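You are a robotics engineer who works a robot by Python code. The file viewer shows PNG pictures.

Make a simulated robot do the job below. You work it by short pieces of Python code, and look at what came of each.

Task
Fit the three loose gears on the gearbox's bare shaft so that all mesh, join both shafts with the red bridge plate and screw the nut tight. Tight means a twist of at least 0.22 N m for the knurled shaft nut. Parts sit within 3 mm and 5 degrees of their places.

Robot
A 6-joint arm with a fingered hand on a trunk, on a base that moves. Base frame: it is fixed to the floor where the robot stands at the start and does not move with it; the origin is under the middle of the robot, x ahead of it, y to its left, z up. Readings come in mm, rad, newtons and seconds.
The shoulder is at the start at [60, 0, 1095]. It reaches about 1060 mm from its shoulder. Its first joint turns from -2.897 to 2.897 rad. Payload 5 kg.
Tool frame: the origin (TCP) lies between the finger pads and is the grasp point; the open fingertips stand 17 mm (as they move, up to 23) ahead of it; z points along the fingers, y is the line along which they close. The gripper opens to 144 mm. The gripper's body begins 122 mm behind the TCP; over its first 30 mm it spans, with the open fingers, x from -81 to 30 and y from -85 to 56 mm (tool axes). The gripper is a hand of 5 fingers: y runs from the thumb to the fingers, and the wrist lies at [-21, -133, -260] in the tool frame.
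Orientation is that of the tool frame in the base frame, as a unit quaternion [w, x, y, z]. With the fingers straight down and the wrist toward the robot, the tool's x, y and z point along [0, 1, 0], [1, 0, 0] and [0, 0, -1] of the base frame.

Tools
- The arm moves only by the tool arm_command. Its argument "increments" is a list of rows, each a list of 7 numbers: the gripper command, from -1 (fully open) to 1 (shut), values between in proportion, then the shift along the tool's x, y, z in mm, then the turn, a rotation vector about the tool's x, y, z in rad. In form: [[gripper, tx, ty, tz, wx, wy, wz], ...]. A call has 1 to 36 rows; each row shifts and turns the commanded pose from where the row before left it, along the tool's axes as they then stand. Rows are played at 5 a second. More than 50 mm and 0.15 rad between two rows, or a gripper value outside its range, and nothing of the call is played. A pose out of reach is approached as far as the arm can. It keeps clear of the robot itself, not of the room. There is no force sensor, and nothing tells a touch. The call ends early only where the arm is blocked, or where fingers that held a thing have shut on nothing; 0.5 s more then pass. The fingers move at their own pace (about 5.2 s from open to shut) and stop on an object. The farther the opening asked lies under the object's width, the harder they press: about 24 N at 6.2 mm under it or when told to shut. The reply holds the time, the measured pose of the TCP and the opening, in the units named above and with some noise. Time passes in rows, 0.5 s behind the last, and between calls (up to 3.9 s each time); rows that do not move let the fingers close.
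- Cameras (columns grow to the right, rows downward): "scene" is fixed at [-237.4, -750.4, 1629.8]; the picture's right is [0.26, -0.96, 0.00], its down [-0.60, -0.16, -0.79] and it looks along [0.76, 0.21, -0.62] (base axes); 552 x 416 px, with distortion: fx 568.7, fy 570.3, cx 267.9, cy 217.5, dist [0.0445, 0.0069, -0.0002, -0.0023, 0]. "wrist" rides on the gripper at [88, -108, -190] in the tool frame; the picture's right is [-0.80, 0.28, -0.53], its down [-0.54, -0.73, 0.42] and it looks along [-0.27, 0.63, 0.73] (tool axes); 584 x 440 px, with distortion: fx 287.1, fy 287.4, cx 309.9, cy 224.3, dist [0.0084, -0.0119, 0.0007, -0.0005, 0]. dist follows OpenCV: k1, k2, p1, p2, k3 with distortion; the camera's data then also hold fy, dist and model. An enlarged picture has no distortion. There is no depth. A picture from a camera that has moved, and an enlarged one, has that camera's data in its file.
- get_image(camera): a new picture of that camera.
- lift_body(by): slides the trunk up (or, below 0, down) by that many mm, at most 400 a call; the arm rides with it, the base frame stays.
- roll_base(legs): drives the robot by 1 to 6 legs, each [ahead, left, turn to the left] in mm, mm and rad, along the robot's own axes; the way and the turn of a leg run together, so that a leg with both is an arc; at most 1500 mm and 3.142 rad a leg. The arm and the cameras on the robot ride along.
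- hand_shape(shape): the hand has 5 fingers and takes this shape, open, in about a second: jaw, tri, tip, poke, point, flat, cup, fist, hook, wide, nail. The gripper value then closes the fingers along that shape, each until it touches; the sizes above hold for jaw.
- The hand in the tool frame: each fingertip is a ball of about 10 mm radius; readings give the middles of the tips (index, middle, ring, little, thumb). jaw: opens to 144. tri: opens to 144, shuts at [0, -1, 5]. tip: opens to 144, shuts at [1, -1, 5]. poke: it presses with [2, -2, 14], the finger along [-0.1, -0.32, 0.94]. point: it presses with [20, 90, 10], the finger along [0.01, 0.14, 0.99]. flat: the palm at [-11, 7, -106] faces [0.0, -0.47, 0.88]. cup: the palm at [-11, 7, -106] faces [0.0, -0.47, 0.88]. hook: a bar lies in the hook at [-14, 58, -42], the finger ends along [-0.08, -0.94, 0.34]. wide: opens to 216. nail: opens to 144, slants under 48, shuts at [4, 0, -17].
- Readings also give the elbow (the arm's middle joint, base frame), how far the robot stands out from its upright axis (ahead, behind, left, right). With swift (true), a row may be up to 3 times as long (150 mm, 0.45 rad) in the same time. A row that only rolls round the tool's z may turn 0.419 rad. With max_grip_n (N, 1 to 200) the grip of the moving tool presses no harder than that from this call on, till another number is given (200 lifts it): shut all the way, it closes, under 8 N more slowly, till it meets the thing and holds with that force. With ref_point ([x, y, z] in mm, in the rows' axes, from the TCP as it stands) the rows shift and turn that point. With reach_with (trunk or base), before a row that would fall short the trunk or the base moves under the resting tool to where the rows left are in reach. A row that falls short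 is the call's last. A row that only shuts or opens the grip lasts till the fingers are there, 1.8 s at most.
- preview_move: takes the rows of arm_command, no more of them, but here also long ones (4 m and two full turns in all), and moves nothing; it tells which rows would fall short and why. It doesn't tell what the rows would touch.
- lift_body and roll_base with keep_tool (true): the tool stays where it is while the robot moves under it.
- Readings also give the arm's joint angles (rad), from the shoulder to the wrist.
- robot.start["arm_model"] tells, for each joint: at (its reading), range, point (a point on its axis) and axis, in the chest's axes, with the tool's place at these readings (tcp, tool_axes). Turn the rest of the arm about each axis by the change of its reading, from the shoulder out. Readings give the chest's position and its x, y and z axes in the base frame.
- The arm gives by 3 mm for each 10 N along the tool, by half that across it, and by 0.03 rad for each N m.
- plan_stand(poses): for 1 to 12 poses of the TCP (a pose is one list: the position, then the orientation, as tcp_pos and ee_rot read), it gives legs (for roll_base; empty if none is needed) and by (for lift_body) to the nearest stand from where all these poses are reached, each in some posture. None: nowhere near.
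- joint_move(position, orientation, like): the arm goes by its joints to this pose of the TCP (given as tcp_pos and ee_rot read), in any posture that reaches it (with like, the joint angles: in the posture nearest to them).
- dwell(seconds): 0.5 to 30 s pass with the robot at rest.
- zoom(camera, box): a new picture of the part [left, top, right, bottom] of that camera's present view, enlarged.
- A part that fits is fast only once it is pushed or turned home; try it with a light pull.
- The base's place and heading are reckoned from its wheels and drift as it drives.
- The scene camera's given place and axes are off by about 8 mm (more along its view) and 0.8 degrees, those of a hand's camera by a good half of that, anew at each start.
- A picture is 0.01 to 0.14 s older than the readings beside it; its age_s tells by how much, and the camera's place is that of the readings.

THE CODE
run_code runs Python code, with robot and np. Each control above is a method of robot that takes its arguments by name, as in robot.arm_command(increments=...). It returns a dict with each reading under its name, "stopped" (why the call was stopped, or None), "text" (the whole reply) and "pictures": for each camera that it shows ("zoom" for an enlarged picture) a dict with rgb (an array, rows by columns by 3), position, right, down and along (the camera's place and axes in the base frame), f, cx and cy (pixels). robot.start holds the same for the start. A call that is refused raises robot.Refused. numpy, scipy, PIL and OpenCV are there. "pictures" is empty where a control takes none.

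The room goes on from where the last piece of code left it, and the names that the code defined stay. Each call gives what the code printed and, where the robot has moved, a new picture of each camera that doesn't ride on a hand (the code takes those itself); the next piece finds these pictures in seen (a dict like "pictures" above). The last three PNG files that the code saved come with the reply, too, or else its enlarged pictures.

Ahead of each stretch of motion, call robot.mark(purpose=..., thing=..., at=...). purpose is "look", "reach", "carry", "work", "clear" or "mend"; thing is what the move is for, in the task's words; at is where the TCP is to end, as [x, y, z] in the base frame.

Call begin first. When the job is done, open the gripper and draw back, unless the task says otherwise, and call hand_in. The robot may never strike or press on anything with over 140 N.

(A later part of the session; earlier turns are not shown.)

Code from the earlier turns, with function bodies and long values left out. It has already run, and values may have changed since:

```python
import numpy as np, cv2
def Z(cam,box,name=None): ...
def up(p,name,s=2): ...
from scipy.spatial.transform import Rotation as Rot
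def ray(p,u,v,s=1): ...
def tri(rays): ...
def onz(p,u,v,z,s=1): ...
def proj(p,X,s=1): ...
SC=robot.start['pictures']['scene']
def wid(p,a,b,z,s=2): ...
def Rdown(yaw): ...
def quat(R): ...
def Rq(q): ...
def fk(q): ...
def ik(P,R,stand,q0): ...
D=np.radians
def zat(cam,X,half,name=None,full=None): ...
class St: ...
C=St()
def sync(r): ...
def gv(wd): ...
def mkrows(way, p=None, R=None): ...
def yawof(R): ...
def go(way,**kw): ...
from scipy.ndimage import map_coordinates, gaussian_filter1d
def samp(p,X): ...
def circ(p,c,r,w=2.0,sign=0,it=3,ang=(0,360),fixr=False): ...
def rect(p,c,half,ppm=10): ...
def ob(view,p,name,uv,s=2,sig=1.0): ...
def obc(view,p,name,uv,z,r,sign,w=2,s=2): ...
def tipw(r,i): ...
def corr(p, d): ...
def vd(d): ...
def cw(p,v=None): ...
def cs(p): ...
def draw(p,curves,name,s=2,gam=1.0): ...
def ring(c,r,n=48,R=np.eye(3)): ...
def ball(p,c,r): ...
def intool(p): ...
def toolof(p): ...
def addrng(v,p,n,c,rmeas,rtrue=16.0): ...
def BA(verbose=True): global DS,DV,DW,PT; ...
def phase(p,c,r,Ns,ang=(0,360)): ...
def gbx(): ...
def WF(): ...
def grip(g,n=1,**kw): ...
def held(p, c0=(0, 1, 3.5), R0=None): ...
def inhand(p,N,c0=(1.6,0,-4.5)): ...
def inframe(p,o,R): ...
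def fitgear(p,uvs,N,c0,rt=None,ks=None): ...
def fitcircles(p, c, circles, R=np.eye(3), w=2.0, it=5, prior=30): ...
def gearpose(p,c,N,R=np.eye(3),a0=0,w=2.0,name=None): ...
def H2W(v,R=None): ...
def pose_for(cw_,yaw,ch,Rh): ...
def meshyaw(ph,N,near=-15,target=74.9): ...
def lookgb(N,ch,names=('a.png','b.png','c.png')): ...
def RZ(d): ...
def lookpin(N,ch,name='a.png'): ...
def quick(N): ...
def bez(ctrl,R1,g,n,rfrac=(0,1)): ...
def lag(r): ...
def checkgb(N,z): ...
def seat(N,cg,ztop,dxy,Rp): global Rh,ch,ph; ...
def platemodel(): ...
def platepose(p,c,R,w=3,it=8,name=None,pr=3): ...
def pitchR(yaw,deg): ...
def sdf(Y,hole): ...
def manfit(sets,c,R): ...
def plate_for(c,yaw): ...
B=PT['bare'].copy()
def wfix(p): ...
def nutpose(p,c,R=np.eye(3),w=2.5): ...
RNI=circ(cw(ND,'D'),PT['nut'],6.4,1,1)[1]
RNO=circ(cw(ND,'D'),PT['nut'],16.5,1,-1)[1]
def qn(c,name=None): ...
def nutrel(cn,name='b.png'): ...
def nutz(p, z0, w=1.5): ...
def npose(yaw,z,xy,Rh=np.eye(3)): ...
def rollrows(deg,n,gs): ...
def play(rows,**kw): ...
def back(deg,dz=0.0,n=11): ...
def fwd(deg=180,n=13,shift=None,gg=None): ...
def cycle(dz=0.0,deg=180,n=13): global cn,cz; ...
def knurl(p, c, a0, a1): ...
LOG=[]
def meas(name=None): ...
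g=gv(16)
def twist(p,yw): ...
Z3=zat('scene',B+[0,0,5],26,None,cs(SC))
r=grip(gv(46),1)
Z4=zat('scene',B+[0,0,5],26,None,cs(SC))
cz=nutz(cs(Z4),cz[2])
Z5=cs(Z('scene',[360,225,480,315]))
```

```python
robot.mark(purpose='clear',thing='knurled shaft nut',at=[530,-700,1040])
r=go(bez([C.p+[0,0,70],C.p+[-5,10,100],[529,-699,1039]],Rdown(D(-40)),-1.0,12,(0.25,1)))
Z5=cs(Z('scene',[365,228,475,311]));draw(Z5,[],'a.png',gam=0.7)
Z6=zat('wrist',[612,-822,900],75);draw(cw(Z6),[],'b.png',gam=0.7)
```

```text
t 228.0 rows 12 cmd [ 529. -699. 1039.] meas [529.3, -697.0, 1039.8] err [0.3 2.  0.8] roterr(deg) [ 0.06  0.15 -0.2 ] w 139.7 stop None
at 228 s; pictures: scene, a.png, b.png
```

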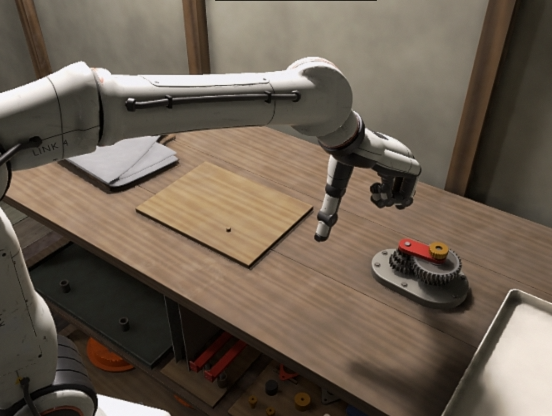

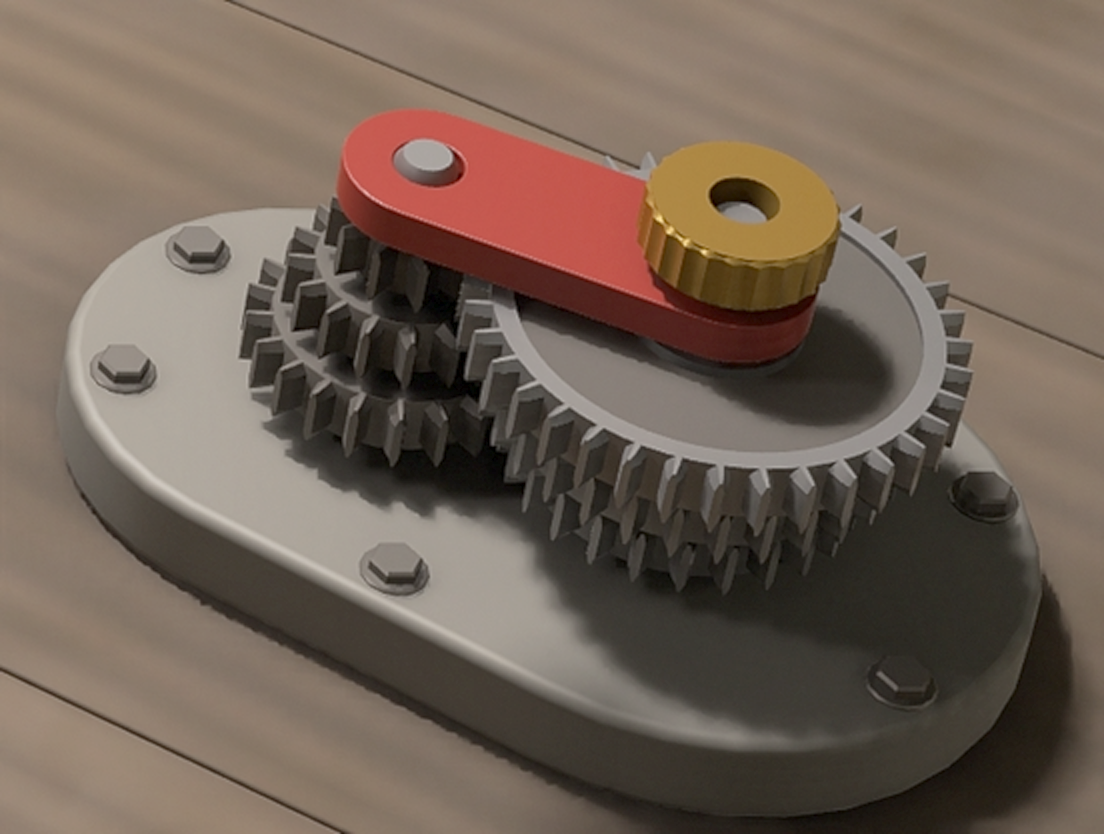

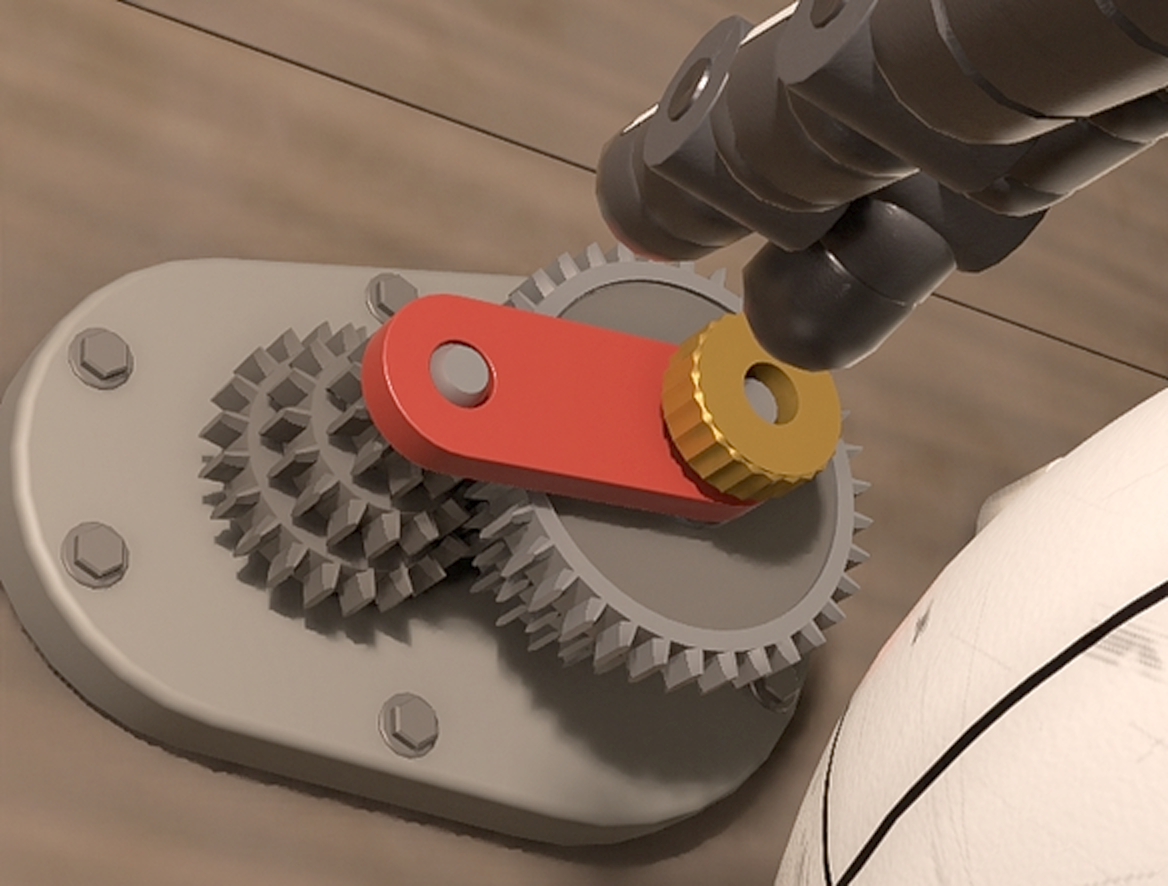

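Request:
hand_in()

```text
Handed in.
```

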